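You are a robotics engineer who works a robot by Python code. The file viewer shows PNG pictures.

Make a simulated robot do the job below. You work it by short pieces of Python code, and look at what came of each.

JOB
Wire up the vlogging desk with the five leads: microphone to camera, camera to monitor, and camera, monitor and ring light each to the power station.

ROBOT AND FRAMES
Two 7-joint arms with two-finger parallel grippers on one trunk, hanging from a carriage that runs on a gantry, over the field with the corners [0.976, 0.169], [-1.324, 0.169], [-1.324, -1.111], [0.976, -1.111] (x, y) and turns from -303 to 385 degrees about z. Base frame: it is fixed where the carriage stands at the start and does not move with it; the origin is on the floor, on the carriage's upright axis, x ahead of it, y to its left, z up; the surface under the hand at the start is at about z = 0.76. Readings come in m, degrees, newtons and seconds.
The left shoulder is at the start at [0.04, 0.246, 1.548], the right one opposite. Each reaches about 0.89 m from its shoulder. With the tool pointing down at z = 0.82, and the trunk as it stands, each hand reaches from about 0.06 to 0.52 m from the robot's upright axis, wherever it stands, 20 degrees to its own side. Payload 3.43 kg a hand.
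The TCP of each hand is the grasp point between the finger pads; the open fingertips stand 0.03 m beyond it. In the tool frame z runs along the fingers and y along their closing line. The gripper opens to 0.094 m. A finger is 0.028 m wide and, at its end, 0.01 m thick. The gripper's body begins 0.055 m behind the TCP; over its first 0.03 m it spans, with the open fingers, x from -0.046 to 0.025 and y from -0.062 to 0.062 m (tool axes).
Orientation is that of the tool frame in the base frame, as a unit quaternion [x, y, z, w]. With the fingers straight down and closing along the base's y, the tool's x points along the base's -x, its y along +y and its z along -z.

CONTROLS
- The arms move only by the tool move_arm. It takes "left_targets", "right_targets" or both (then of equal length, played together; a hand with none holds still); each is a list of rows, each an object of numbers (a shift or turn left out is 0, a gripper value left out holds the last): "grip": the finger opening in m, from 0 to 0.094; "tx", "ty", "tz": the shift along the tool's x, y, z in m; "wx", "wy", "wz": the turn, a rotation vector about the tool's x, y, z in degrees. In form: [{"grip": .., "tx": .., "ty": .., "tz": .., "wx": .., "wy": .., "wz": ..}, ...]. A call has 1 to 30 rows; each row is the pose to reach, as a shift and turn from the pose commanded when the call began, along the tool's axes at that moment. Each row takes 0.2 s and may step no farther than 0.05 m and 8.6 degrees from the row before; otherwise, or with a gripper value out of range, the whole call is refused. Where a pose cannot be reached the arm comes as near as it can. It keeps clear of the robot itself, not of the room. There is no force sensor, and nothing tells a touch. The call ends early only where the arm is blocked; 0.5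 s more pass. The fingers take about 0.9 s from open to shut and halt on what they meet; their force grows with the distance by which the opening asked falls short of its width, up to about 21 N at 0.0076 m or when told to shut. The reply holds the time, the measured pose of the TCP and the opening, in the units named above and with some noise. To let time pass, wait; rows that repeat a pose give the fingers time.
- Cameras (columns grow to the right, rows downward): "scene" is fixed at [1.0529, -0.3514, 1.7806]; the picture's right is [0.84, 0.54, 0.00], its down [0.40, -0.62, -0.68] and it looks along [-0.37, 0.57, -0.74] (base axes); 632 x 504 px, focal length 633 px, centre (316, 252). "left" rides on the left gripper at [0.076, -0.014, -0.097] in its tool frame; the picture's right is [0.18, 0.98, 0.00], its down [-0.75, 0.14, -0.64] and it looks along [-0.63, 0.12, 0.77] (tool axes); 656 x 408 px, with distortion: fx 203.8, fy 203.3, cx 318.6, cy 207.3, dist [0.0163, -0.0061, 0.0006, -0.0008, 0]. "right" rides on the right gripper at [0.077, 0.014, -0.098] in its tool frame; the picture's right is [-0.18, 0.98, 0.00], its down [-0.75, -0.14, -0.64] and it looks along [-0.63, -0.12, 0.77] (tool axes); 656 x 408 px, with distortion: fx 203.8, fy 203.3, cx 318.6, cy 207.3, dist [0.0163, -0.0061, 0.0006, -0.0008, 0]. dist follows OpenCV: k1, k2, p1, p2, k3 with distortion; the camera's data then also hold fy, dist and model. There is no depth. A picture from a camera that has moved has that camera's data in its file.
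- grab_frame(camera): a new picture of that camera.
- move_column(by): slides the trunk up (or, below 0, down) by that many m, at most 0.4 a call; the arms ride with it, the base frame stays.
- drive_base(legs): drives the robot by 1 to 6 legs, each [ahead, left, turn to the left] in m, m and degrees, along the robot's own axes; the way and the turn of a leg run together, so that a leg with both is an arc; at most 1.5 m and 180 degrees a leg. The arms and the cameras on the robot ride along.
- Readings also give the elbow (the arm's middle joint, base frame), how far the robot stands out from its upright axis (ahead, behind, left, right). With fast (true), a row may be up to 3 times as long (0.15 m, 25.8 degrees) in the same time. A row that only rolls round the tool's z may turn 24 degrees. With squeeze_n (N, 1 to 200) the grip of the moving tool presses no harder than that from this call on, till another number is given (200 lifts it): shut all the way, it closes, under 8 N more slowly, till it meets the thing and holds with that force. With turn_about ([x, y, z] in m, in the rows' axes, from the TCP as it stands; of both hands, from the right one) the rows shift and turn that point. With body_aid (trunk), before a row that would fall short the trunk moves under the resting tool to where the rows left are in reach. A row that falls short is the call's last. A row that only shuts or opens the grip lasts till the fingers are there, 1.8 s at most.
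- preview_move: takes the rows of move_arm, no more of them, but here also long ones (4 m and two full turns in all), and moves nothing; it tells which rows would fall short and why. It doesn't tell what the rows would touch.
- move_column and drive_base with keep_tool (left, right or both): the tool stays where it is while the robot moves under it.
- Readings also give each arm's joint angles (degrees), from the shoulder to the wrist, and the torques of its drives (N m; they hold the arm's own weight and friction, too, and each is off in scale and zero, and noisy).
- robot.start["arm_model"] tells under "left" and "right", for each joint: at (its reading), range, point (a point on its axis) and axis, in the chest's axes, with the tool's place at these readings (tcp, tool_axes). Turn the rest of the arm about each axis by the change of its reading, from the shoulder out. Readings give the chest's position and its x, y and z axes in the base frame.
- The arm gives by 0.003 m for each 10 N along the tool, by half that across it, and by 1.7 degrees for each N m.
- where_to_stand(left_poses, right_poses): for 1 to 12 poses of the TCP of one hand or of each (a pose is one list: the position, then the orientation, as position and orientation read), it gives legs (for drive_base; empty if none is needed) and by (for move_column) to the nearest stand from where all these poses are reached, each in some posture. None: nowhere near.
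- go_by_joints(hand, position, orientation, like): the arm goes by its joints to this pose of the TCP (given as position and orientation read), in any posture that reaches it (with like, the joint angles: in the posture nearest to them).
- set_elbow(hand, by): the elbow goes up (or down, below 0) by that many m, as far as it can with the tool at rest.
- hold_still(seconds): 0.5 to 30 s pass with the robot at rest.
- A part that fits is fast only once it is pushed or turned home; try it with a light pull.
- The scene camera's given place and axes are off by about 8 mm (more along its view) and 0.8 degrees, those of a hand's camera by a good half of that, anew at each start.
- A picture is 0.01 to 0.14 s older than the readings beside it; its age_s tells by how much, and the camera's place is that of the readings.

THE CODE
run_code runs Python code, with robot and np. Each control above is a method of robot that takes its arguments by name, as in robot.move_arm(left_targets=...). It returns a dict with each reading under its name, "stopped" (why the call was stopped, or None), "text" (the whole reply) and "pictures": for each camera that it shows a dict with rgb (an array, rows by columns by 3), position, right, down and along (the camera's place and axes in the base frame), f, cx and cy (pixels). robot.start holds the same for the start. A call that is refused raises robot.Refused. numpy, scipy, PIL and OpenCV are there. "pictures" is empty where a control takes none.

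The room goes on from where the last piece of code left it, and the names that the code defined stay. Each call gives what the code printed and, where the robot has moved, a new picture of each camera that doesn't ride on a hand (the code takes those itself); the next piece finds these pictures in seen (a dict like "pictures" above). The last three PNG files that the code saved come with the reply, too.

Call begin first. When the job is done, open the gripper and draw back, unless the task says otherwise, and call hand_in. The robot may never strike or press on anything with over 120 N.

Request:
begin()

```text
The code runs in /workdir/runs/start0.
time: 0.0
left_position: [0.2984, 0.2551, 1.0687]
left_orientation: [0.0, 1.0, 0.0, -0.001]
left_finger_gap: 0.0941
left_joint angles: [-22.8, 0.4, 0.6, 123.3, 3.0, -100.5, -3.3]
left_joint torques: [3.09, 0.17, 0.27, 9.16, 0.0, -0.17, -0.01]
left_elbow: [-0.0633, 0.2508, 1.2222]
right_position: [0.5337, -0.0316, 1.1485]
right_orientation: [0.001, 1.0, 0.001, -0.001]
right_finger_gap: 0.0942
right_joint angles: [26.4, -9.3, -25.1, 79.4, 11.3, -107.3, 15.7]
right_joint torques: [17.8, -9.66, 2.65, 7.42, -0.01, 0.15, 0.14]
right_elbow: [0.2141, -0.1789, 1.262]
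trunk travel left (down, up): [-0.781, 0.0]
robot x, y, heading: [-0.0004, -0.0016, -0.2]
stands out: [0.581, 0.121, 0.317, 0.312]
chest position: [0.0003, 0.001, 1.5473]
chest axes: [[1.0, 0.0, 0.0], [0.0, 1.0, 0.0], [0.0, 0.0, 1.0]]
at 0 s; pictures: scene
```

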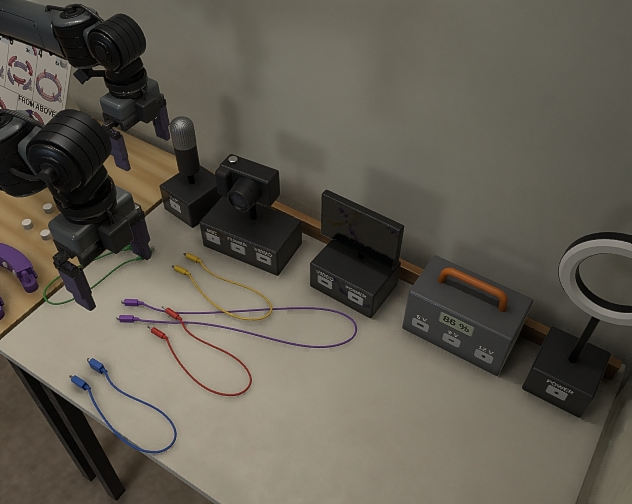

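```python
import numpy as np, cv2, json
from PIL import Image
s=robot.start
for k,v in s.items():
    if k not in('pictures','text'): print(k, v)
print(s['text'])
p=s['pictures']['scene']
print({k:v for k,v in p.items() if k!='rgb'})
im=Image.fromarray(p['rgb']); im.resize((im.width*3,im.height*3),Image.LANCZOS).save('scene.png')
for c in ('left','right'):
    r=robot.grab_frame(camera=c)
    q=r['pictures'][c]
    print({k:v for k,v in q.items() if k!='rgb'})
    im=Image.fromarray(q['rgb']); im.resize((im.width*2,im.height*2),Image.LANCZOS).save(c+'.png')
```

```text
stopped None
time 0.0
left_position [0.2984, 0.2551, 1.0687]
left_orientation [0.0, 1.0, 0.0, -0.001]
left_finger_gap 0.0941
left_joint angles [-22.8, 0.4, 0.6, 123.3, 3.0, -100.5, -3.3]
left_joint torques [3.09, 0.17, 0.27, 9.16, 0.0, -0.17, -0.01]
left_elbow [-0.0633, 0.2508, 1.2222]
right_position [0.5337, -0.0316, 1.1485]
right_orientation [0.001, 1.0, 0.001, -0.001]
right_finger_gap 0.0942
right_joint angles [26.4, -9.3, -25.1, 79.4, 11.3, -107.3, 15.7]
right_joint torques [17.8, -9.66, 2.65, 7.42, -0.01, 0.15, 0.14]
right_elbow [0.2141, -0.1789, 1.262]
trunk travel left (down, up) [-0.781, 0.0]
robot x, y, heading [-0.0004, -0.0016, -0.2]
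stands out [0.581, 0.121, 0.317, 0.312]
chest position [0.0003, 0.001, 1.5473]
chest axes [[1.0, 0.0, 0.0], [0.0, 1.0, 0.0], [0.0, 0.0, 1.0]]
arm_model {'left': {'at': [-22.85, 0.36, 0.56, 123.35, 3.0, -100.52, -3.32], 'range': [[-66.0, 170.0], [-23.0, 147.0], [-147.0, 147.0], [2.0, 144.0], [-84.0, 84.0], [-115.0, 115.0], [-172.0, 172.0]], 'point': [[0.04, 0.1732, 0.0], [0.04, 0.2462, 0.0], [0.0005, 0.2468, -0.0936], [-0.0627, 0.2486, -0.3243], [0.2213, 0.2503, -0.3035], [0.298, 0.2547, -0.2892], [0.298, 0.2547, -0.3442]], 'axis': [[0.0, -1.0, 0.0], [0.9216, 0.0, -0.3883], [0.3883, -0.0063, 0.9215], [0.0065, -0.9999, -0.0096], [-0.1822, -0.0106, 0.9832], [0.058, -0.9983, 0.0], [0.0, 0.0, 1.0]], 'slides': [False, False, False, False, False, False, False], 'tcp': [0.298, 0.2547, -0.4792], 'tool_axes': [[-1.0, -0.0001, 0.0], [-0.0001, 1.0, 0.0], [0.0, 0.0, -1.0]]}, 'right': {'at': [26.35, -9.26, -25.14, 79.39, 11.25, -107.33, 15.74], 'range': [[-66.0, 170.0], [-23.0, 147.0], [-147.0, 147.0], [2.0, 144.0], [-84.0, 84.0], [-115.0, 115.0], [-172.0, 172.0]], 'point': [[0.04, -0.1732, 0.0], [0.04, -0.2462, 0.0], [0.0845, -0.2298, -0.0899], [0.2128, -0.1786, -0.2851], [0.4619, -0.051, -0.2323], [0.5337, -0.0307, -0.209], [0.5337, -0.0307, -0.264]], 'axis': [[0.0, -1.0, 0.0], [-0.8961, 0.0, -0.4439], [0.4381, 0.1609, -0.8844], [0.4454, -0.8935, 0.0581], [0.2868, 0.0809, -0.9546], [0.2713, -0.9625, 0.0], [0.0001, 0.0001, -1.0]], 'slides': [False, False, False, False, False, False, False], 'tcp': [0.5337, -0.0307, -0.399], 'tool_axes': [[-1.0, 0.0, -0.0001], [0.0, 1.0, 0.0001], [0.0001, 0.0001, -1.0]]}}
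time: 0.0
left_position: [0.2984, 0.2551, 1.0687]
left_orientation: [0.0, 1.0, 0.0, -0.001]
left_finger_gap: 0.0941
left_joint angles: [-22.8, 0.4, 0.6, 123.3, 3.0, -100.5, -3.3]
left_joint torques: [3.09, 0.17, 0.27, 9.16, 0.0, -0.17, -0.01]
left_elbow: [-0.0633, 0.2508, 1.2222]
right_position: [0.5337, -0.0316, 1.1485]
right_orientation: [0.001, 1.0, 0.001, -0.001]
right_finger_gap: 0.0942
right_joint angles: [26.4, -9.3, -25.1, 79.4, 11.3, -107.3, 15.7]
right_joint torques: [17.8, -9.66, 2.65, 7.42, -0.01, 0.15, 0.14]
right_elbow: [0.2141, -0.1789, 1.262]
trunk travel left (down, up): [-0.781, 0.0]
robot x, y, heading: [-0.0004, -0.0016, -0.2]
stands out: [0.581, 0.121, 0.317, 0.312]
chest position: [0.0003, 0.001, 1.5473]
chest axes: [[1.0, 0.0, 0.0], [0.0, 1.0, 0.0], [0.0, 0.0, 1.0]]
{'position': array([ 1.0529, -0.3514,  1.7806]), 'right': array([0.8386, 0.5447, 0.    ]), 'down': array([ 0.4005, -0.6167, -0.6777]), 'along': array([-0.3692,  0.5684, -0.7353]), 'f': 632.7, 'cx': 316.0, 'cy': 252.0, 'age_s': 0.018}
{'position': array([0.2219, 0.2402, 1.1654]), 'right': array([-1.843e-01,  9.829e-01,  2.000e-04]), 'down': array([0.7531, 0.1411, 0.6426]), 'along': array([ 0.6316,  0.1185, -0.7662]), 'f': 203.8, 'cx': 318.6, 'cy': 207.3, 'fy': 203.3, 'dist': array([ 0.0163, -0.0061,  0.0006, -0.0008,  0.    ]), 'model': 'radial', 'age_s': 0.018}
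{'position': array([ 0.4567, -0.0165,  1.2471]), 'right': array([ 1.838e-01,  9.830e-01, -4.000e-04]), 'down': array([ 0.7529, -0.1405,  0.6429]), 'along': array([ 0.6319, -0.1184, -0.7659]), 'f': 203.8, 'cx': 318.6, 'cy': 207.3, 'fy': 203.3, 'dist': array([ 0.0163, -0.0061,  0.0006, -0.0008,  0.    ]), 'model': 'radial', 'age_s': 0.032}
at 0 s; pictures: scene.png, left.png, right.png
```

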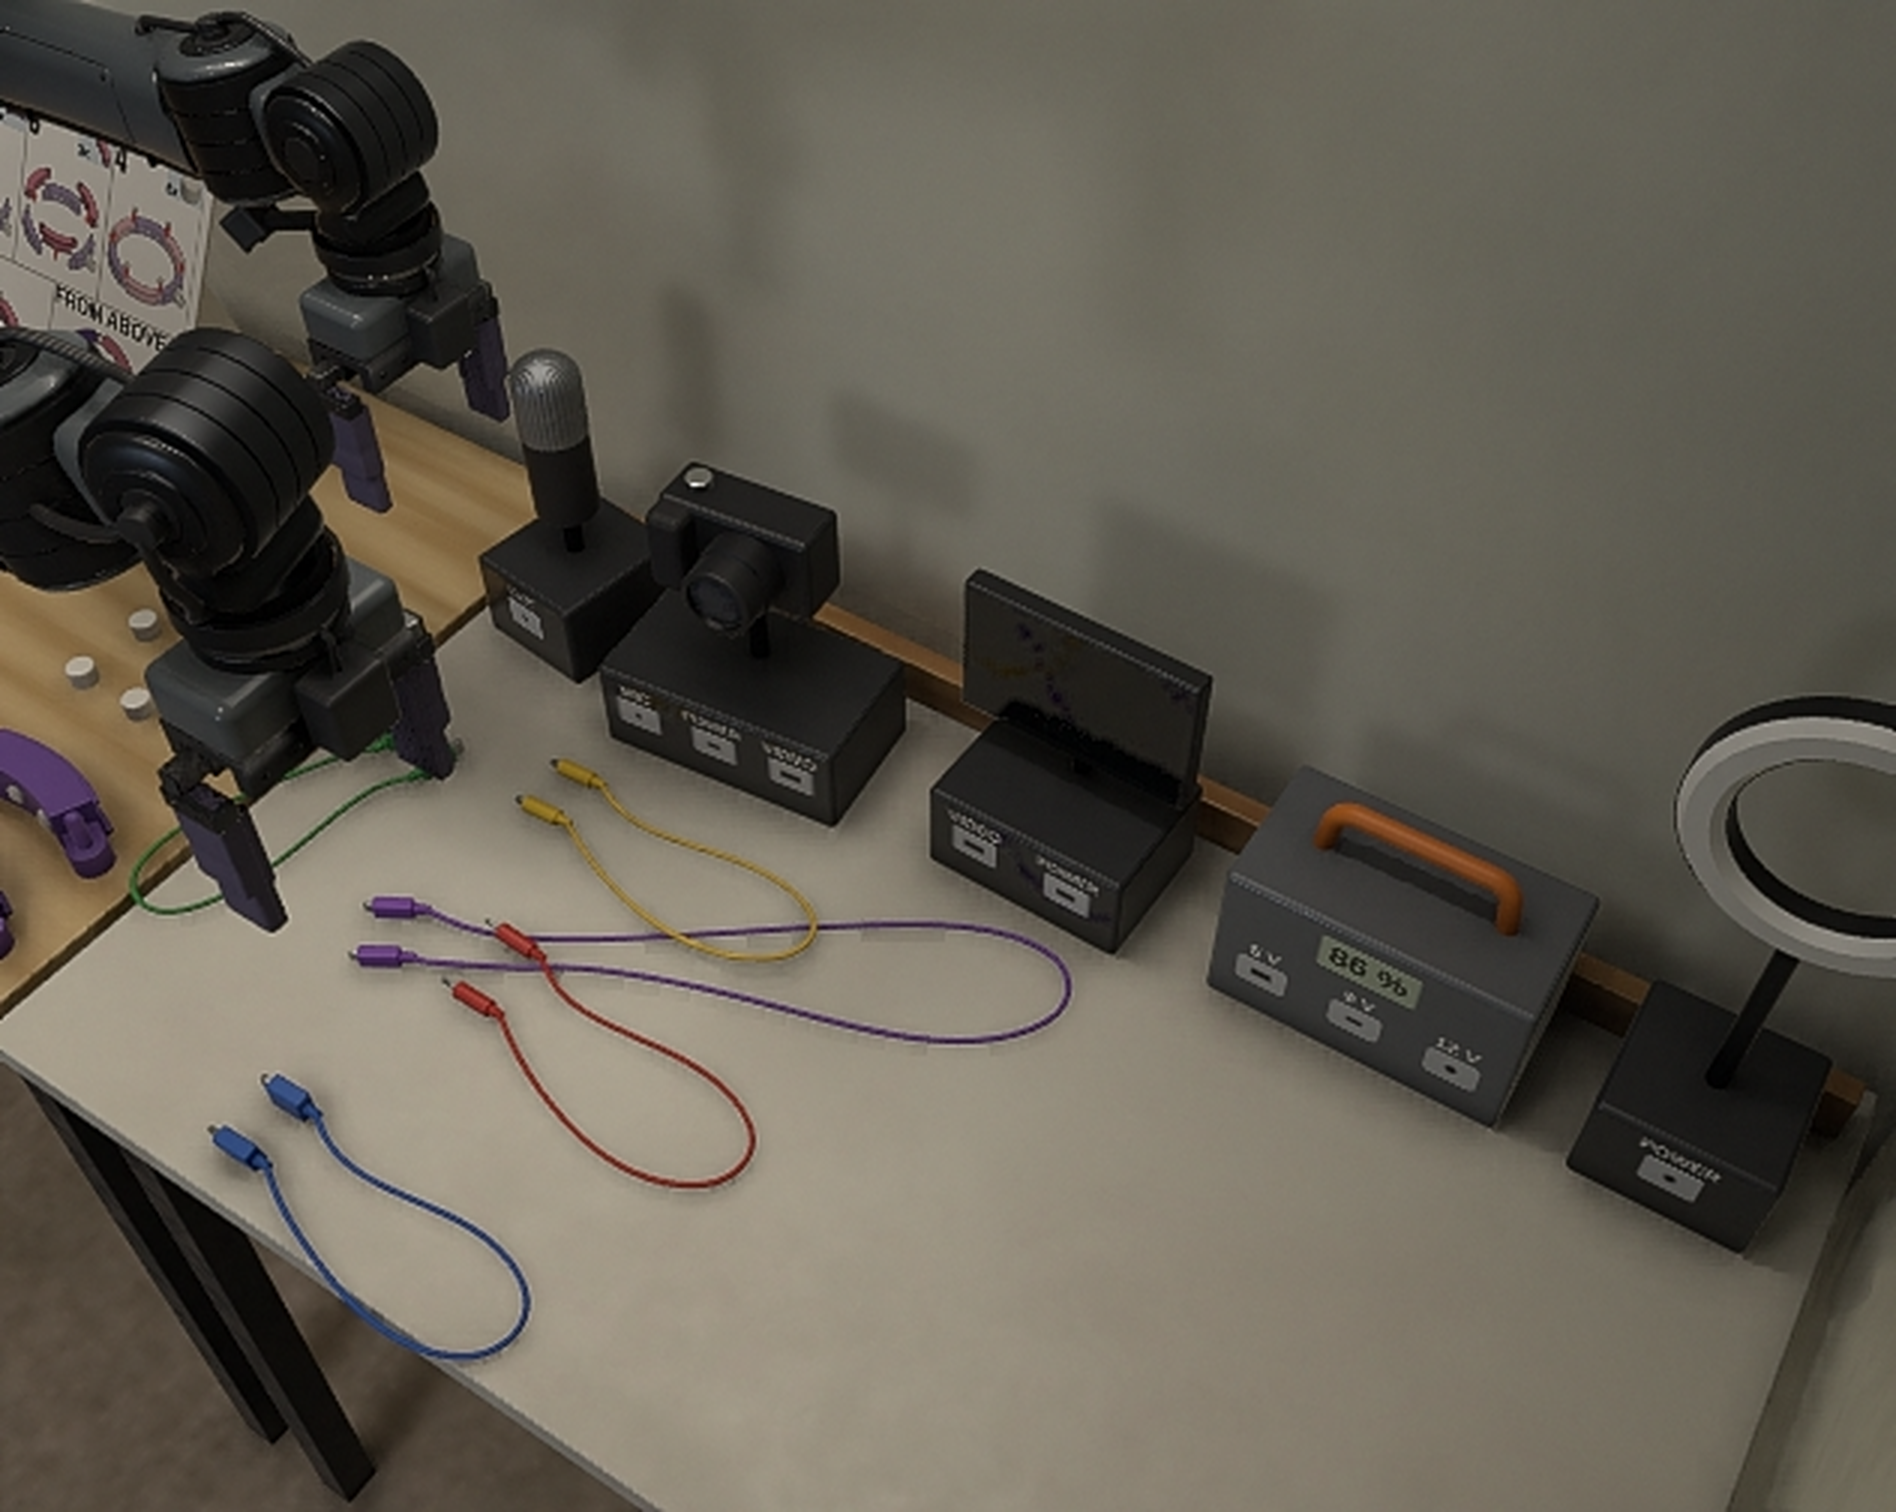

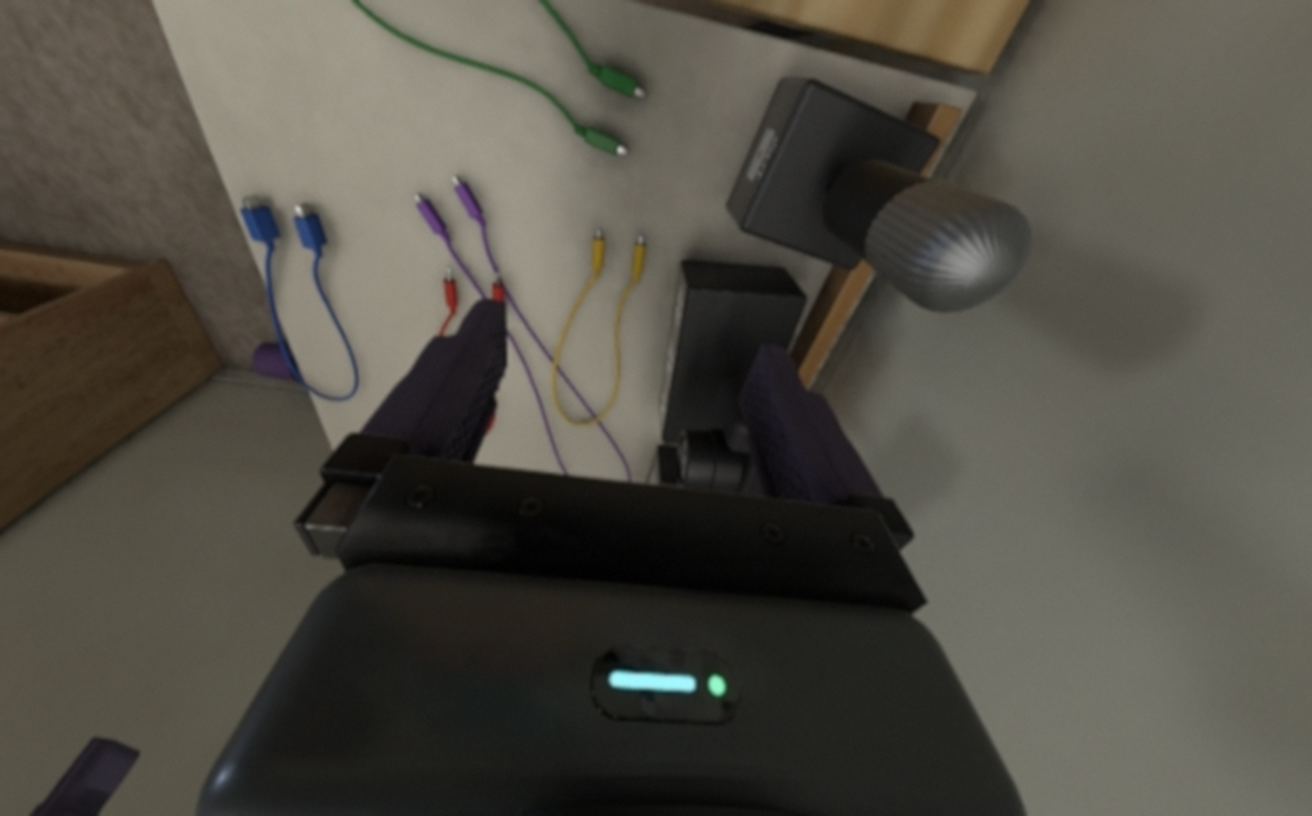

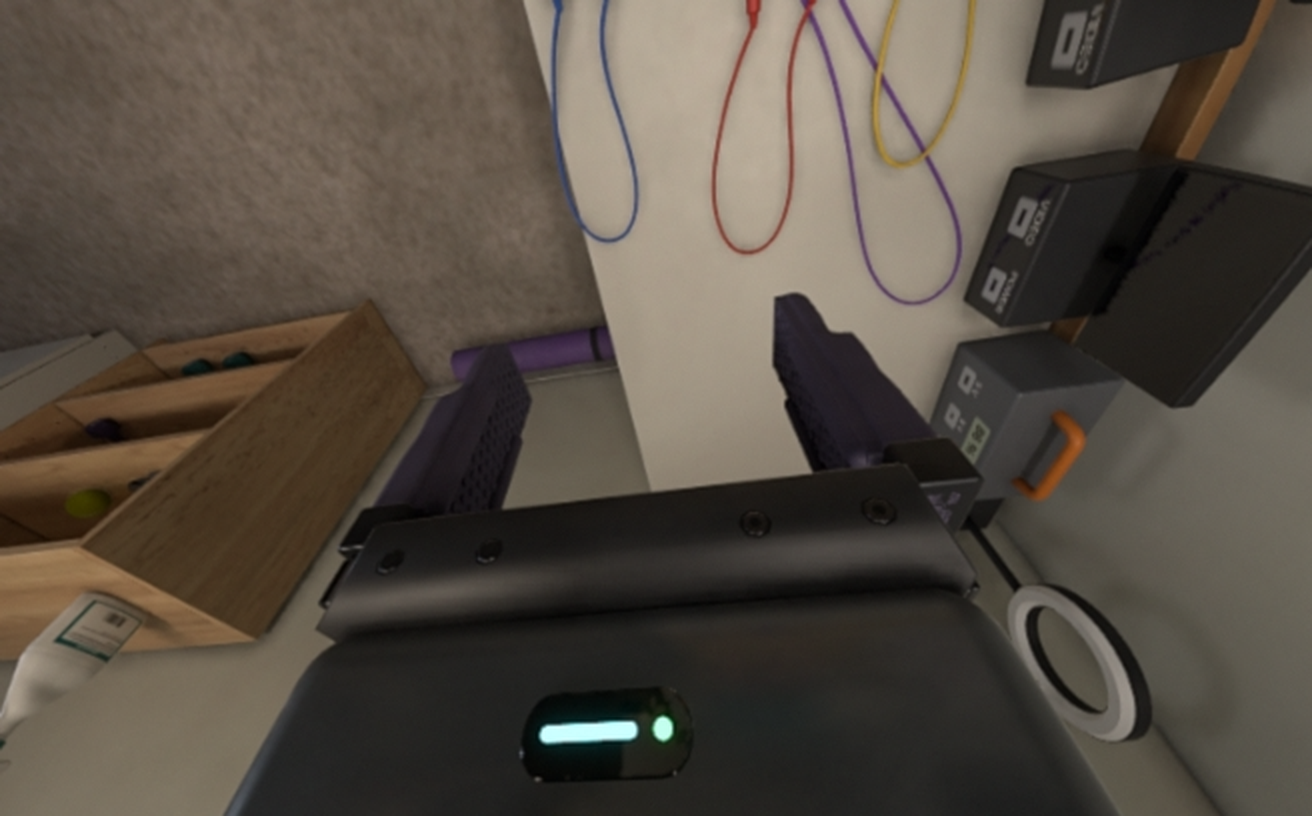

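```python
from scipy.spatial.transform import Rotation as Rot, Slerp
import time
np.set_printoptions(precision=4,suppress=True,linewidth=150)
def camR(q): return np.stack([q['right'],q['down'],q['along']],1).astype(float)
def camK(q): return np.array([[q['f'],0,q['cx']],[0,q.get('fy',q['f']),q['cy']],[0,0,1.]])
def ray(q,u,v):
    d=np.array(q.get('dist',np.zeros(5)),float)
    n=cv2.undistortPointsIter(np.array([[[u,v]]],float),camK(q),d,None,None,(3,50,1e-9))[0,0]
    r=camR(q)@np.array([n[0],n[1],1.]); return r/np.linalg.norm(r)
def onz(q,u,v,z=0.76):
    r=ray(q,u,v); p=np.array(q['position'],float); return p+r*(z-p[2])/r[2]
def proj(q,P):
    P=np.atleast_2d(np.array(P,float)); c=(P-q['position'])@camR(q)
    d=np.array(q.get('dist',np.zeros(5)),float)
    uv,_=cv2.projectPoints(c,np.zeros(3),np.zeros(3),camK(q),d)
    return uv[:,0,:]
def tri(obs):
    A=np.zeros((3,3));b=np.zeros(3)
    for q,u,v in obs:
        r=ray(q,u,v);M=np.eye(3)-np.outer(r,r);A+=M;b+=M@q['position']
    P=np.linalg.solve(A,b)
    return P,[np.round(proj(q,P)[0]-[u,v],1) for q,u,v in obs]
S0=robot.start['pictures']['scene']
pts={'mic fl':(490,622),'mic fr':(580,682),'cam fl':(610,735),'cam fr':(832,826),'cam br':(905,725),'mon fl':(932,858),'mon fr':(1112,953),'mon br':(1195,845),
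'ps fl':(1208,983),'ps fr':(1495,1126),'ring fl':(1568,1163),'ring fr':(1745,1251),
'y1':(573,771),'y2':(540,809),'p1':(392,907),'p2':(380,956),'r1':(515,939),'r2':(474,998),'b1':(288,1095),'b2':(238,1146),
'table fl':(0,1030),'table f':(655,1508),'table br':(1875,1100),'table r':(1730,1505),'yloop':(812,930),'ploop':(1068,990),'rloop':(740,1170),'bloop':(510,1345),'gloop':(135,890)}
for k,(u,v) in pts.items(): print(k,onz(S0,u/3,v/3))
```

```text
mic fl [0.1624 0.362  0.76  ]
mic fr [0.2648 0.3495 0.76  ]
cam fl [0.3195 0.3192 0.76  ]
cam fr [0.5083 0.3364 0.76  ]
cam br [0.4966 0.4464 0.76  ]
mon fl [0.5837 0.3504 0.76  ]
mon fr [0.7296 0.3472 0.76  ]
mon br [0.7319 0.4607 0.76  ]
ps fl [0.7948 0.3603 0.76  ]
ps fr [0.9947 0.3606 0.76  ]
ring fl [1.042  0.3603 0.76  ]
ring fr [1.1507 0.3606 0.76  ]
y1 [0.3202 0.2768 0.76  ]
y2 [0.3245 0.236  0.76  ]
p1 [0.299  0.1139 0.76  ]
p2 [0.3217 0.0793 0.76  ]
r1 [0.3876 0.139  0.76  ]
r2 [0.3976 0.088  0.76  ]
b1 [ 0.3506 -0.031   0.76  ]
b2 [ 0.352  -0.0737  0.76  ]
table fl [ 0.1584 -0.0974  0.76  ]
table f [ 0.7072 -0.1074  0.76  ]
table br [1.1872 0.5081 0.76  ]
table r [1.1896 0.2079 0.76  ]
yloop [0.5505 0.2538 0.76  ]
ploop [0.7204 0.3052 0.76  ]
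rloop [0.621  0.0811 0.76  ]
bloop [ 0.5797 -0.0801  0.76  ]
gloop [0.1405 0.0286 0.76  ]
at 0 s; pictures: none, as the robot has not moved
```

```python
CMD={}
LAST={}
def pose_of(r,h): return np.array(r[h+'_position'],float), Rot.from_quat(r[h+'_orientation'])
def upd(r):
    LAST.clear(); LAST.update(r); return r
def meas(h,n=6):
    P=[];Q=[]
    for i in range(n):
        r=robot.grab_frame(camera=h)
        if h+'_position' not in r: r=LAST
        P.append(r[h+'_position']);Q.append(r[h+'_orientation'])
    return np.mean(P,0),Rot.from_quat(Q).mean(),np.std(P,0)
r=robot.grab_frame(camera='left'); print(r.keys()); print(r['text'])
for i in range(4):
    r=robot.grab_frame(camera='left'); print(r['pictures']['left']['position'], r.get('left_position'), r.get('time'))
```

```text
dict_keys(['stopped', 'text', 'taken', 'pictures'])
taken
[0.2219 0.2402 1.1654] None None
[0.2219 0.2402 1.1654] None None
[0.2219 0.2402 1.1654] None None
[0.2219 0.2402 1.1654] None None
at 0 s; pictures: none, as the robot has not moved
```

```python
def meas(n=4):
    rs=[robot.hold_still(seconds=0.5) for i in range(n)]
    upd(rs[-1]); out={}
    for h in('left','right'):
        P=np.array([r[h+'_position'] for r in rs]); Q=Rot.from_quat([r[h+'_orientation'] for r in rs])
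        out[h]=(P.mean(0),Q.mean())
    return out,rs
m,rs=meas(8)
for r in rs: print(r['left_position'],r['left_orientation'],r['right_position'],r['right_orientation'],r['right_joint angles'],r['right_joint torques'],r['robot x, y, heading'])
def sync(n=4):
    m,_=meas(n)
    for h in m: CMD[h]=m[h]
    return m
CMD.update(m)
def rows_to(h,poses,grip=None):
    p0,R0=CMD[h]; rows=[]
    for p,R in poses:
        t=R0.inv().apply(p-p0); w=(R0.inv()*R).as_rotvec(degrees=True)
        row=dict(tx=float(t[0]),ty=float(t[1]),tz=float(t[2]),wx=float(w[0]),wy=float(w[1]),wz=float(w[2]))
        if grip is not None: row['grip']=float(grip)
        rows.append(row)
    return rows
def interp(a,b,step=0.03,astep=6,n=None):
    (p0,R0),(p1,R1)=a,b
    w=(R0.inv()*R1).as_rotvec()
    if n is None: n=max(1,int(np.ceil(max(np.linalg.norm(p1-p0)/step,np.degrees(np.linalg.norm(w))/astep))))
    return [(p0+(p1-p0)*k/n,R0*Rot.from_rotvec(w*k/n)) for k in range(1,n+1)]
def run_path(h,poses,grip=None,quiet=False,**kw):
    r=None
    for i in range(0,len(poses),30):
        ch=poses[i:i+30]
        r=upd(robot.move_arm(**{h+'_targets':rows_to(h,ch,grip)},**kw))
        pm,Rm=pose_of(r,h)
        e=pm-ch[-1][0]; ea=np.degrees((ch[-1][1].inv()*Rm).magnitude())
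        if r['stopped'] or np.linalg.norm(e)>0.01 or ea>3:
            print('!! STOP',r['stopped'],'err',e,ea); print(r['text'][:600]); CMD[h]=(pm,Rm); raise RuntimeError('move fell short')
        CMD[h]=ch[-1]
    if not quiet: print(h,'at',pm,'err mm',np.round(e*1000,1),'ang',round(ea,2),'gap',r[h+'_finger_gap'],'J',r[h+'_joint angles'])
    return r
def go(h,p=None,R=None,grip=None,step=0.03,astep=6,quiet=False,**kw):
    p=CMD[h][0] if p is None else np.array(p,float); R=CMD[h][1] if R is None else R
    return run_path(h,interp(CMD[h],(p,R),step,astep),grip,quiet,**kw)
def rel(h,d,**kw): return go(h,CMD[h][0]+np.array(d,float),**kw)
def prev(h,poses):
    r=robot.preview_move(**{h+'_targets':rows_to(h,poses)}); return r['text']
RD=Rot.from_quat([0,1,0,0])
def TR(yaw,tilt=0,roll=0):
    # yaw: heading of the tool's -x (deg); tilt: fingers swing toward that heading
    return Rot.from_euler('z',yaw,degrees=True)*Rot.from_euler('x',roll,degrees=True)*Rot.from_euler('y',-tilt,degrees=True)*RD
print(TR(90,30).as_matrix())
def shot(c,name=None,scale=2,crop=None):
    q=robot.grab_frame(camera=c)['pictures'][c]
    if name: save(q,name,scale,crop)
    return q
def save(q,name,scale=2,crop=None,gamma=None):
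    a=q['rgb'] if isinstance(q,dict) else q
    if gamma: a=(255*(a/255.)**gamma).astype(np.uint8)
    im=Image.fromarray(a)
    if crop: im=im.crop(crop)
    im.resize((int(im.width*scale),int(im.height*scale)),Image.BICUBIC).save(name+'.png')
go('right',[0.33,-0.2,1.15],RD)
go('left',[0.30,0.22,1.15],RD)
```

```text
[0.2985, 0.2551, 1.0688] [0.0, 1.0, 0.0, -0.001] [0.5337, -0.0317, 1.1484] [0.001, 1.0, 0.001, -0.001] [26.3, -9.2, -25.1, 79.4, 11.3, -107.3, 15.7] [17.95, -9.15, 2.69, 7.43, 0.0, 0.17, 0.18] [-0.0004, -0.0016, -0.2]
[0.2984, 0.2551, 1.0688] [0.0, 1.0, 0.0, -0.001] [0.5337, -0.0317, 1.1485] [0.001, 1.0, 0.001, -0.001] [26.3, -9.3, -25.1, 79.4, 11.3, -107.3, 15.7] [17.86, -9.32, 2.68, 7.4, 0.03, 0.14, 0.18] [-0.0004, -0.0016, -0.2]
[0.2984, 0.2551, 1.0687] [0.0, 1.0, 0.0, -0.001] [0.5337, -0.0316, 1.1485] [0.001, 1.0, 0.001, -0.001] [26.4, -9.3, -25.1, 79.4, 11.3, -107.3, 15.7] [17.73, -9.36, 2.53, 7.29, -0.02, 0.2, 0.15] [-0.0004, -0.0016, -0.2]
[0.2984, 0.2551, 1.0687] [0.0, 1.0, 0.0, -0.001] [0.5337, -0.0316, 1.1485] [0.001, 1.0, 0.001, -0.001] [26.4, -9.3, -25.1, 79.4, 11.3, -107.3, 15.7] [18.05, -9.1, 2.66, 7.47, -0.03, 0.18, 0.19] [-0.0004, -0.0016, -0.2]
[0.2984, 0.2551, 1.0687] [0.0, 1.0, 0.0, -0.001] [0.5337, -0.0316, 1.1485] [0.001, 1.0, 0.001, -0.001] [26.4, -9.3, -25.1, 79.4, 11.3, -107.3, 15.7] [17.87, -9.02, 2.68, 7.14, -0.01, 0.19, 0.17] [-0.0004, -0.0016, -0.2]
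[0.2984, 0.2551, 1.0688] [0.0, 1.0, 0.0, -0.001] [0.5337, -0.0316, 1.1485] [0.001, 1.0, 0.001, -0.001] [26.4, -9.3, -25.1, 79.4, 11.3, -107.3, 15.7] [17.8, -9.39, 2.48, 7.6, 0.02, 0.18, 0.2] [-0.0004, -0.0016, -0.2]
[0.2984, 0.2551, 1.0688] [0.0, 1.0, 0.0, -0.001] [0.5337, -0.0316, 1.1485] [0.001, 1.0, 0.001, -0.001] [26.4, -9.3, -25.1, 79.4, 11.3, -107.3, 15.7] [17.78, -9.34, 2.77, 7.17, -0.02, 0.2, 0.17] [-0.0004, -0.0016, -0.2]
[0.2984, 0.2551, 1.0688] [0.0, 1.0, 0.0, -0.001] [0.5337, -0.0316, 1.1485] [0.001, 1.0, 0.001, -0.001] [26.3, -9.3, -25.1, 79.4, 11.3, -107.3, 15.7] [17.65, -9.34, 2.75, 7.52, 0.03, 0.22, 0.17] [-0.0004, -0.0016, -0.2]
[[-0.    -1.     0.   ]
 [-0.866  0.     0.5  ]
 [-0.5    0.    -0.866]]
!! STOP None err [0.1203 0.0973 0.0004] 0.16205682887045084
time: 5.8
left_position: [0.2987, 0.2551, 1.0689]
left_orientation: [0.0, 1.0, 0.0, -0.001]
left_finger_gap: 0.0941
left_joint angles: [-22.8, 0.3, 0.6, 123.4, 3.0, -100.5, -3.3]
left_joint torques: [2.88, 0.68, -0.2, 8.91, 0.0, -0.11, 0.05]
left_elbow: [-0.0633, 0.2508, 1.2222]
right_position: [0.4503, -0.1027, 1.1504]
right_orientation: [0.001, 1.0, 0.001, 0.0]
right_finger_gap: 0.0942
right_joint angles: [8.6, -7.5, -13.4, 103.9, -12.7, -114.4, 26.0]
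right_joint torques: [12.41, -6.96, 1.18, 6.89, 0.11, 0.09, 0.22]
right_elbow: [0.1199, -0.1938, 1.2202]
right hand out of reach, approached a
Traceback (most recent call last):
  File "code4", line 62, in <module>
    go('right',[0.33,-0.2,1.15],RD)
    ~~^^^^^^^^^^^^^^^^^^^^^^^^^^^^^
  File "code4", line 43, in go
    return run_path(h,interp(CMD[h],(p,R),step,astep),grip,quiet,**kw)
  File "code4", line 37, in run_path
    print('!! STOP',r['stopped'],'err',e,ea); print(r['text'][:600]); CMD[h]=(pm,Rm); raise RuntimeError('move fell short')
                                                                                      ^^^^^^^^^^^^^^^^^^^^^^^^^^^^^^^^^^^^^
RuntimeError: move fell short
at 6 s; pictures: scene
```

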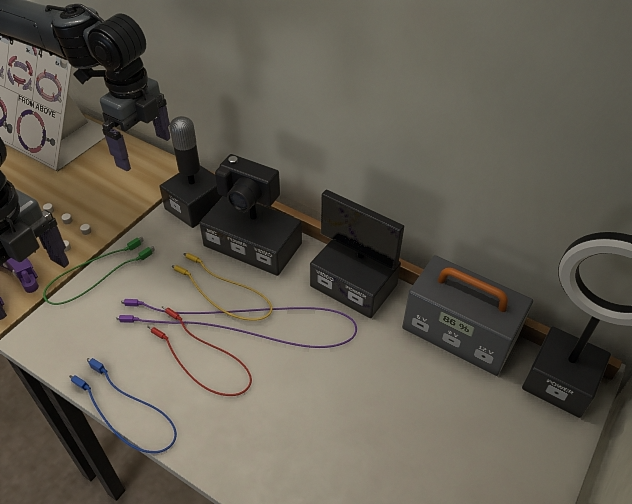

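```python
print(LAST['text'][-400:])
r=upd(robot.drive_base(legs=[[0.45,-0.25,0],[0,0,90]])); print(r['text'])
def sync():
    r=upd(robot.hold_still(seconds=0.5))
    for h in('left','right'): CMD[h]=pose_of(r,h)
    return r
sync()
shot('left','left');shot('right','right')
```

```text
the arm can: row 4 (row 4: the arm would meet the robot's body; short by 0.01 m and 0.0 degrees)
right joints allow a turn about the tool's z of: [160.0, 0.0]
trunk travel left (down, up): [-0.781, 0.0]
robot x, y, heading: [-0.0004, -0.0016, -0.2]
stands out: [0.501, 0.121, 0.317, 0.311]
chest position: [0.0004, 0.001, 1.5472]
chest axes: [[1.0, 0.0, 0.0002], [0.0, 1.0, 0.0], [-0.0002, 0.0, 1.0]]
time: 12.6
left_position: [0.1951, 0.0527, 1.0699]
left_orientation: [0.715, -0.699, 0.0, 0.001]
left_finger_gap: 0.0941
left_joint angles: [-22.9, 0.3, 0.6, 123.4, 3.0, -100.5, -3.4]
left_joint torques: [2.99, 0.64, -0.16, 9.11, 0.01, -0.24, 0.06]
left_elbow: [0.2069, -0.312, 1.2233]
right_position: [0.5483, 0.2117, 1.1505]
right_orientation: [0.715, -0.699, 0.0, 0.0]
right_finger_gap: 0.0942
right_joint angles: [8.7, -7.5, -13.5, 103.7, -12.6, -114.5, 26.0]
right_joint torques: [12.68, -7.69, 1.65, 7.33, -0.02, 0.22, 0.09]
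right_elbow: [0.6482, -0.114, 1.2186]
trunk travel left (down, up): [-0.781, 0.0]
robot x, y, heading: [0.4578, -0.2388, 91.4]
stands out: [0.501, 0.121, 0.317, 0.31]
chest position: [0.4566, -0.2393, 1.5477]
chest axes: [[-0.0221, 0.9998, 0.0], [-0.9998, -0.0221, 0.0001], [0.0001, 0.0, 1.0]]
at 13 s; pictures: scene, left.png, right.png
```

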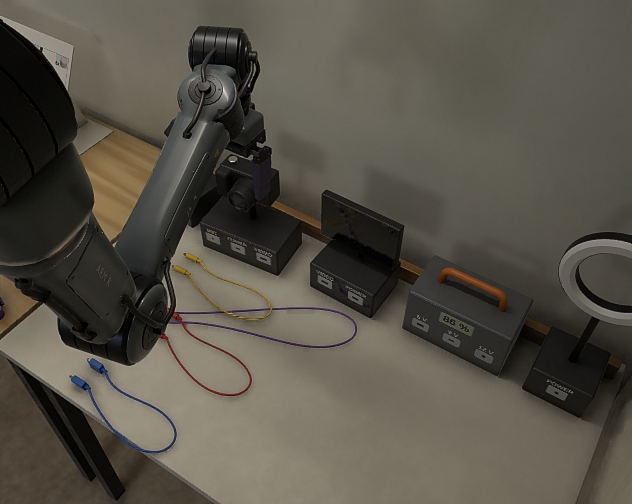

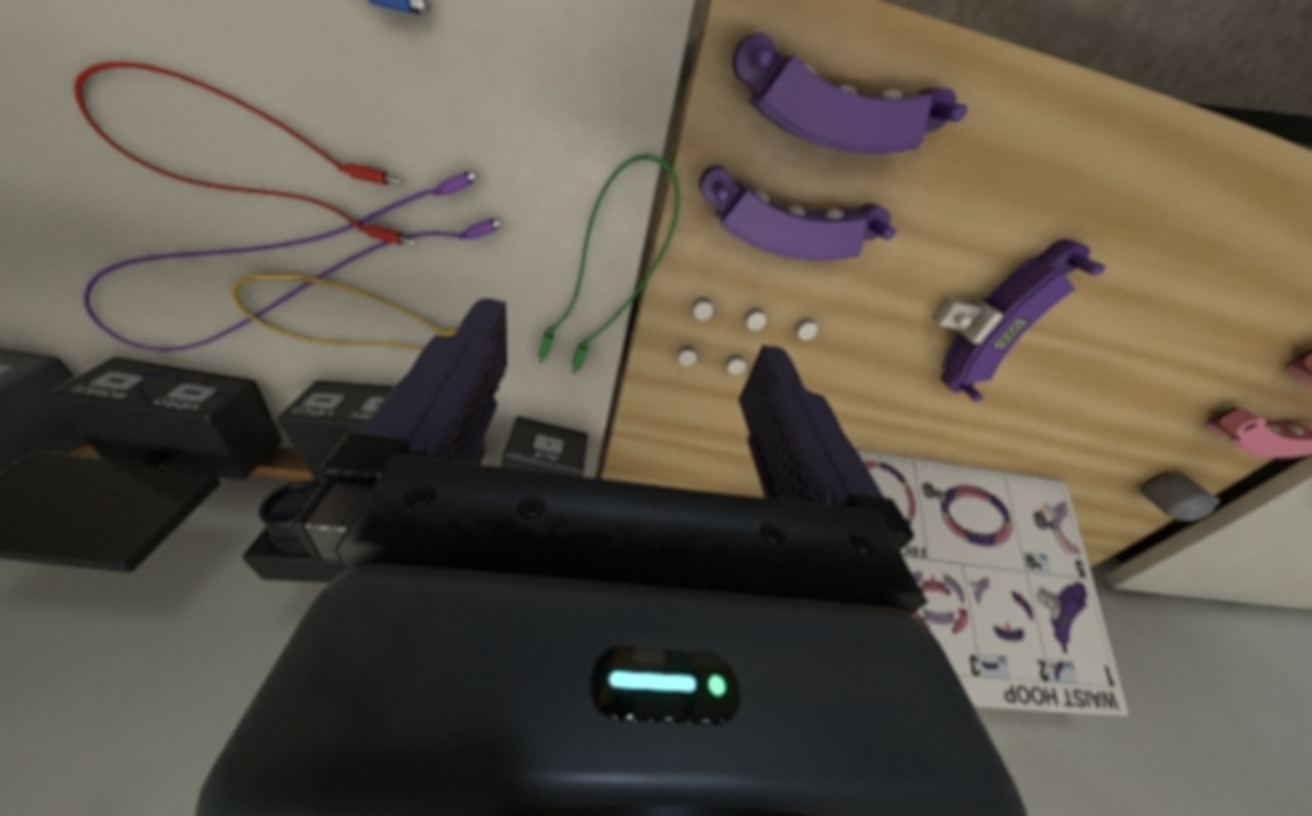

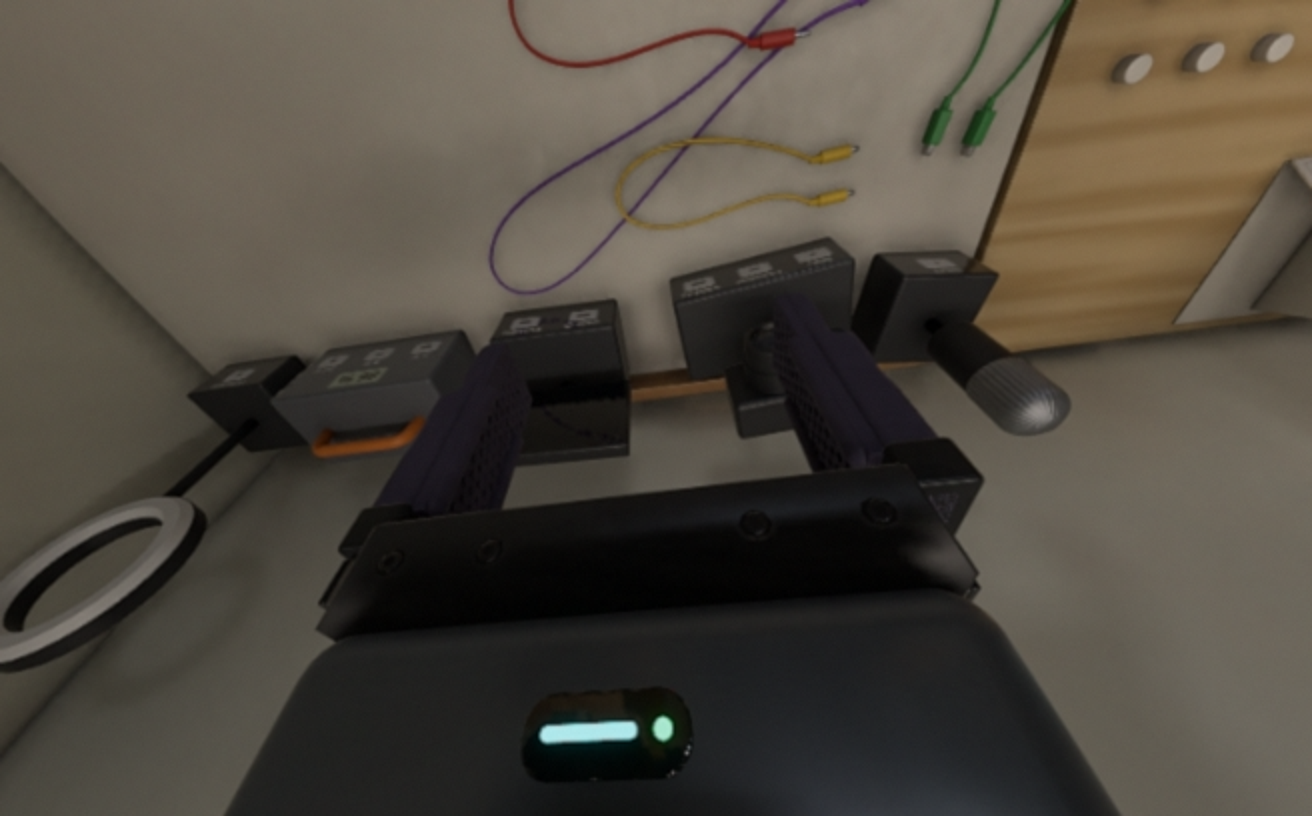

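```python
AM=robot.start['arm_model']
def fk(h,J):
    m=AM[h]; R=Rot.identity(); t=np.zeros(3); pts=[]
    for a,p,d in zip(m['axis'],m['point'],np.radians(np.array(J)-m['at'])):
        p=np.array(p); a=np.array(a)/np.linalg.norm(a)
        pts.append((R.apply(p)+t,R.apply(a)))
        Ri=Rot.from_rotvec(a*d); ti=p-Ri.apply(p)
        t=R.apply(ti)+t; R=R*Ri
    return R.apply(m['tcp'])+t, R*Rot.from_matrix(np.array(m['tool_axes']).T), pts
def chest(r=None):
    r=r or LAST
    return np.array(r['chest position']),Rot.from_matrix(np.array(r['chest axes']).T)
def fkw(h,r=None):
    r=r or LAST; c,Rc=chest(r); p,R,pts=fk(h,r[h+'_joint angles'])
    return Rc.apply(p)+c,Rc*R,[(Rc.apply(a)+c,Rc.apply(b)) for a,b in pts]
for h in CMD: 
    p,R,_=fkw(h); print(h,p-CMD[h][0],np.degrees((R.inv()*CMD[h][1]).magnitude()))
def save(q,name,scale=2,crop=None,gamma=None,flip=None):
    a=q['rgb'] if isinstance(q,dict) else q
    if flip is None: flip=isinstance(q,dict) and 'dist' in q
    if gamma: a=(255*(a/255.)**gamma).astype(np.uint8)
    im=Image.fromarray(a)
    if crop: im=im.crop(crop)
    im=im.resize((int(im.width*scale),int(im.height*scale)),Image.BICUBIC)
    if flip: im=im.rotate(180)
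    im.save(name+'.png')
print(prev('right',interp(CMD['right'],(np.array([0.62,0.2,0.95]),TR(90,25)))))
```

```text
left [-0.0004  0.001  -0.0008] 0.2358050546565283
right [ 0.0007  0.0008 -0.    ] 0.06110979975623038
every row is in reach
at 13 s; pictures: scene
```

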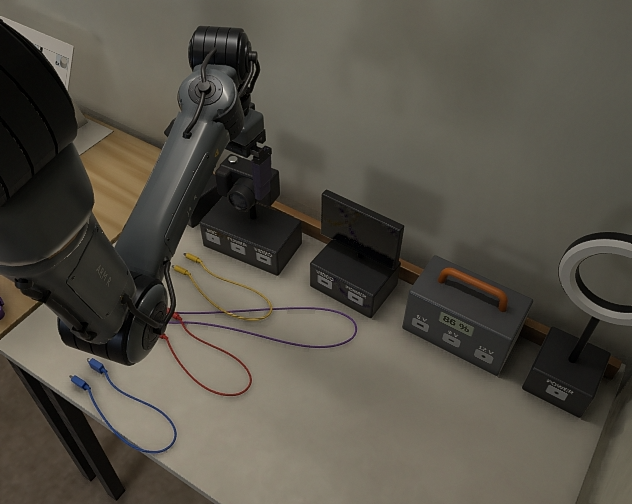

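```python
go('right',[0.65,0.2,0.92],TR(90,25))
OBS=[]
def snap(c,name=None,**kw):
    q=robot.grab_frame(camera=c)['pictures'][c]
    q=dict(q); q['cam']=c; q['read']={k:v for k,v in LAST.items() if k not in('pictures','text')}
    q['id']=len(OBS); OBS.append(q)
    if name: save(q,name,**kw)
    return q
q=snap('right','right',gamma=0.7)
r=upd(robot.move_column(by=-0.05)); sync(); print(r['text'])
```

```text
right at [0.6506 0.201  0.9208] err mm [0.6 1.  0.8] ang 0.2 gap 0.0942 J [-4.7, 16.9, -25.3, 85.9, -0.7, -52.3, 31.6]
time: 16.5
left_position: [0.1943, 0.0528, 1.0184]
left_orientation: [0.714, -0.7, 0.0, 0.001]
left_finger_gap: 0.0941
left_joint angles: [-22.8, 0.3, 0.6, 123.1, 2.9, -100.2, -3.3]
left_joint torques: [2.55, 0.4, 0.03, 8.93, 0.0, -0.03, 0.01]
left_elbow: [0.208, -0.3071, 1.1769]
right_position: [0.6496, 0.2012, 0.8704]
right_orientation: [0.691, -0.689, -0.153, -0.154]
right_finger_gap: 0.0942
right_joint angles: [-4.4, 17.4, -25.9, 85.5, -1.0, -52.0, 32.5]
right_joint torques: [9.35, -1.13, 4.6, 6.88, 0.48, 0.61, 0.13]
right_elbow: [0.7883, -0.189, 1.169]
trunk travel left (down, up): [-0.731, 0.05]
robot x, y, heading: [0.4578, -0.2388, 91.3]
stands out: [0.462, 0.121, 0.317, 0.411]
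chest position: [0.4565, -0.2397, 1.5005]
chest axes: [[-0.0212, 0.9998, 0.0], [-0.9998, -0.0212, 0.0001], [0.0001, 0.0, 1.0]]
at 17 s; pictures: scene, right.png
```

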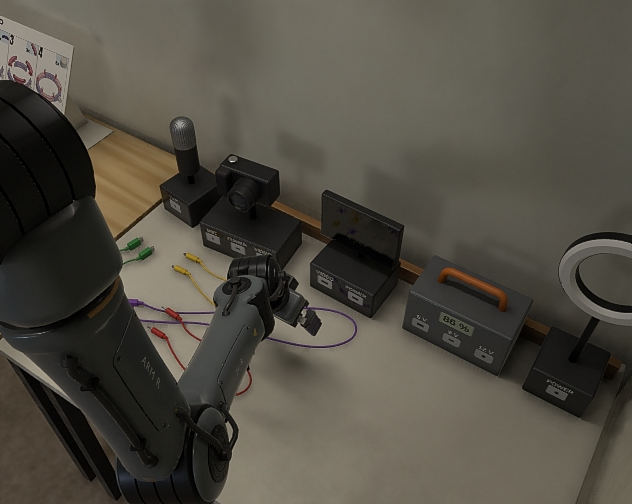

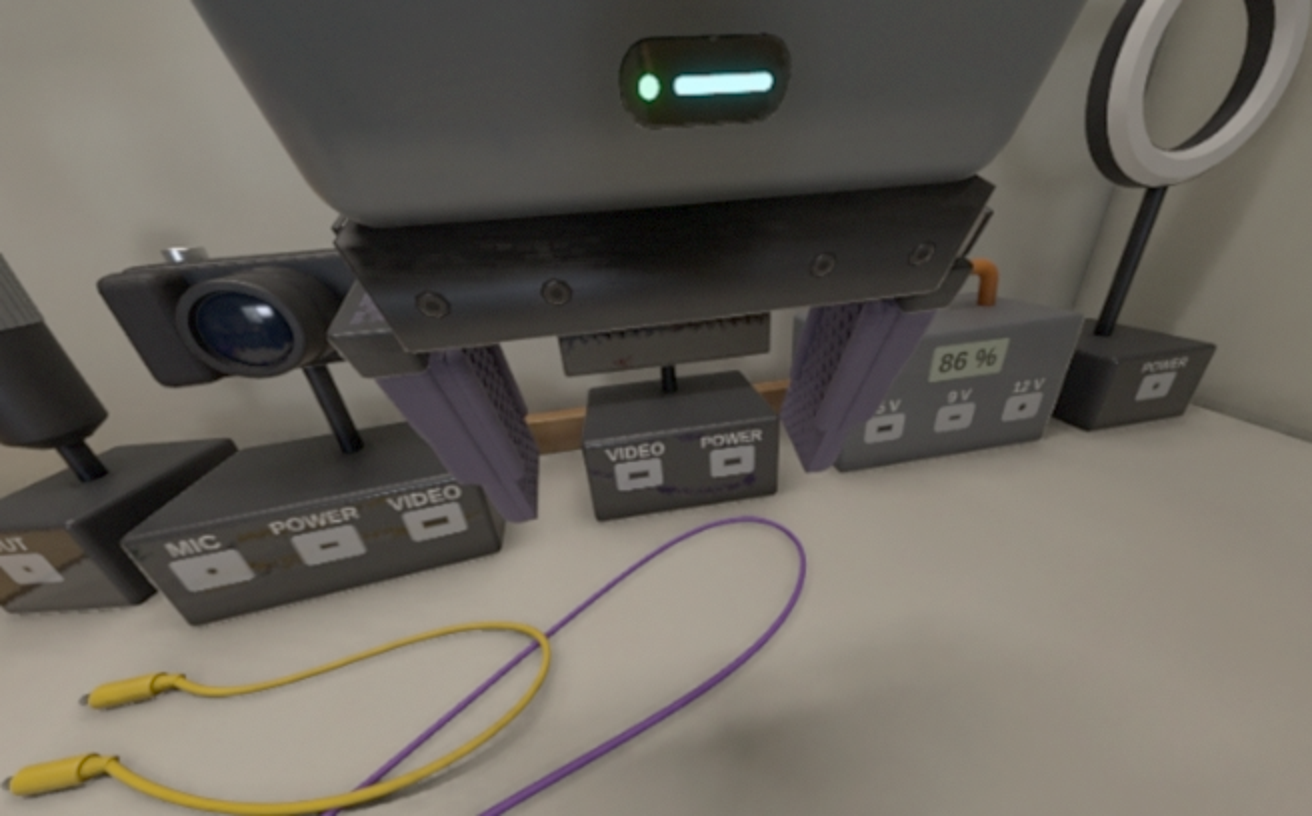

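```python
def tile(qs,name,crop=(218,110,438,260),scale=4,cols=2,gamma=0.7):
    ims=[]
    for q in qs:
        a=(255*(q['rgb']/255.)**gamma).astype(np.uint8)
        c=crop(q) if callable(crop) else crop
        im=Image.fromarray(a).crop(c); im=im.resize((im.width*scale,im.height*scale),Image.BICUBIC).rotate(180); ims.append(im)
    w,h=ims[0].size; rows=(len(ims)+cols-1)//cols
    T=Image.new('RGB',(w*cols,h*rows))
    for i,im in enumerate(ims): T.paste(im,((i%cols)*w,(i//cols)*h))
    T.save(name+'.png')
qs=[]
for x,y in [(0.657,0.29),(0.84,0.29),(0.92,0.29),(1.06,0.29)]:
    go('right',[x,y,0.845],TR(90,30))
    print(LAST['right_elbow'])
    qs.append(snap('right'))
tile(qs,'t',crop=(208,110,448,260))
save(qs[-1],'right',gamma=0.7)
```

```text
right at [0.6566 0.2911 0.8449] err mm [-0.4  1.1 -0.1] ang 0.28 gap 0.0942 J [9.5, 12.1, -26.1, 63.5, -1.1, -40.3, 30.1]
[0.7545, -0.1123, 1.1745]
right at [0.8386 0.2888 0.8463] err mm [-1.4 -1.2  1.3] ang 0.15 gap 0.0942 J [9.0, 24.1, -11.4, 57.7, -19.9, -29.9, 31.1]
[0.8313, -0.1127, 1.1959]
right at [0.9206 0.2914 0.8456] err mm [0.6 1.4 0.6] ang 0.2 gap 0.0942 J [13.8, 28.6, -8.3, 46.2, -26.0, -22.2, 28.5]
[0.8573, -0.0893, 1.2157]
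!! STOP None err [-0.0347 -0.0016 -0.0006] 0.36238001484793664
time: 24.0
left_position: [0.1942, 0.0526, 1.0182]
left_orientation: [0.714, -0.7, 0.0, 0.001]
left_finger_gap: 0.0941
left_joint angles: [-22.8, 0.3, 0.6, 123.2, 2.9, -100.4, -3.3]
left_joint torques: [3.0, 0.22, 0.24, 9.19, 0.02, -0.17, -0.02]
left_elbow: [0.2103, -0.3054, 1.1767]
right_position: [1.0253, 0.2884, 0.8444]
right_orientation: [0.684, -0.682, -0.181, -0.185]
right_finger_gap: 0.0942
right_joint angles: [35.7, 23.3, 70.8, 10.1, -2.1, -33.1, -70.3]
right_joint torques: [16.19, 8.22, 1.34, 4.34, -0.81, 0.42, 0.2]
right_elbow: [0.859, -0.0074, 1.2604]
right hand out of reach, approa
Traceback (most recent call last):
  File "code8", line 14, in <module>
    go('right',[x,y,0.845],TR(90,30))
    ~~^^^^^^^^^^^^^^^^^^^^^^^^^^^^^^^
  File "code4", line 43, in go
    return run_path(h,interp(CMD[h],(p,R),step,astep),grip,quiet,**kw)
  File "code4", line 37, in run_path
    print('!! STOP',r['stopped'],'err',e,ea); print(r['text'][:600]); CMD[h]=(pm,Rm); raise RuntimeError('move fell short')
                                                                                      ^^^^^^^^^^^^^^^^^^^^^^^^^^^^^^^^^^^^^
RuntimeError: move fell short
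at 24 s; pictures: scene
```

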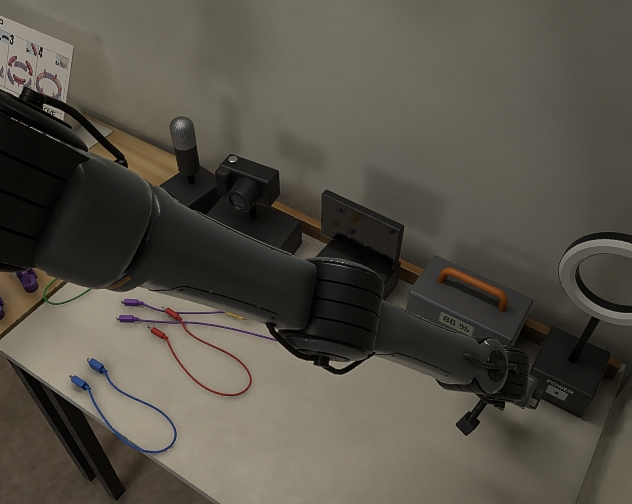

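```python
qs.append(snap('right'))
tile(qs,'t',crop=(188,110,428,260))
print(LAST['text'])
```

```text
time: 24.0
left_position: [0.1942, 0.0526, 1.0182]
left_orientation: [0.714, -0.7, 0.0, 0.001]
left_finger_gap: 0.0941
left_joint angles: [-22.8, 0.3, 0.6, 123.2, 2.9, -100.4, -3.3]
left_joint torques: [3.0, 0.22, 0.24, 9.19, 0.02, -0.17, -0.02]
left_elbow: [0.2103, -0.3054, 1.1767]
right_position: [1.0253, 0.2884, 0.8444]
right_orientation: [0.684, -0.682, -0.181, -0.185]
right_finger_gap: 0.0942
right_joint angles: [35.7, 23.3, 70.8, 10.1, -2.1, -33.1, -70.3]
right_joint torques: [16.19, 8.22, 1.34, 4.34, -0.81, 0.42, 0.2]
right_elbow: [0.859, -0.0074, 1.2604]
right hand out of reach, approached as far as the arm can: row 4 (row 4: the arm is stretched; short by 0.01 m and 0.0 degrees)
right joints allow a turn about the tool's z of: [260.0, -110.0]
trunk travel left (down, up): [-0.731, 0.05]
robot x, y, heading: [0.4578, -0.2388, 91.3]
stands out: [0.544, 0.121, 0.317, 0.642]
chest position: [0.4571, -0.24, 1.4991]
chest axes: [[-0.0213, 0.9998, 0.0], [-0.9998, -0.0213, 0.0001], [0.0001, 0.0, 1.0]]
at 24 s; pictures: t.png
```

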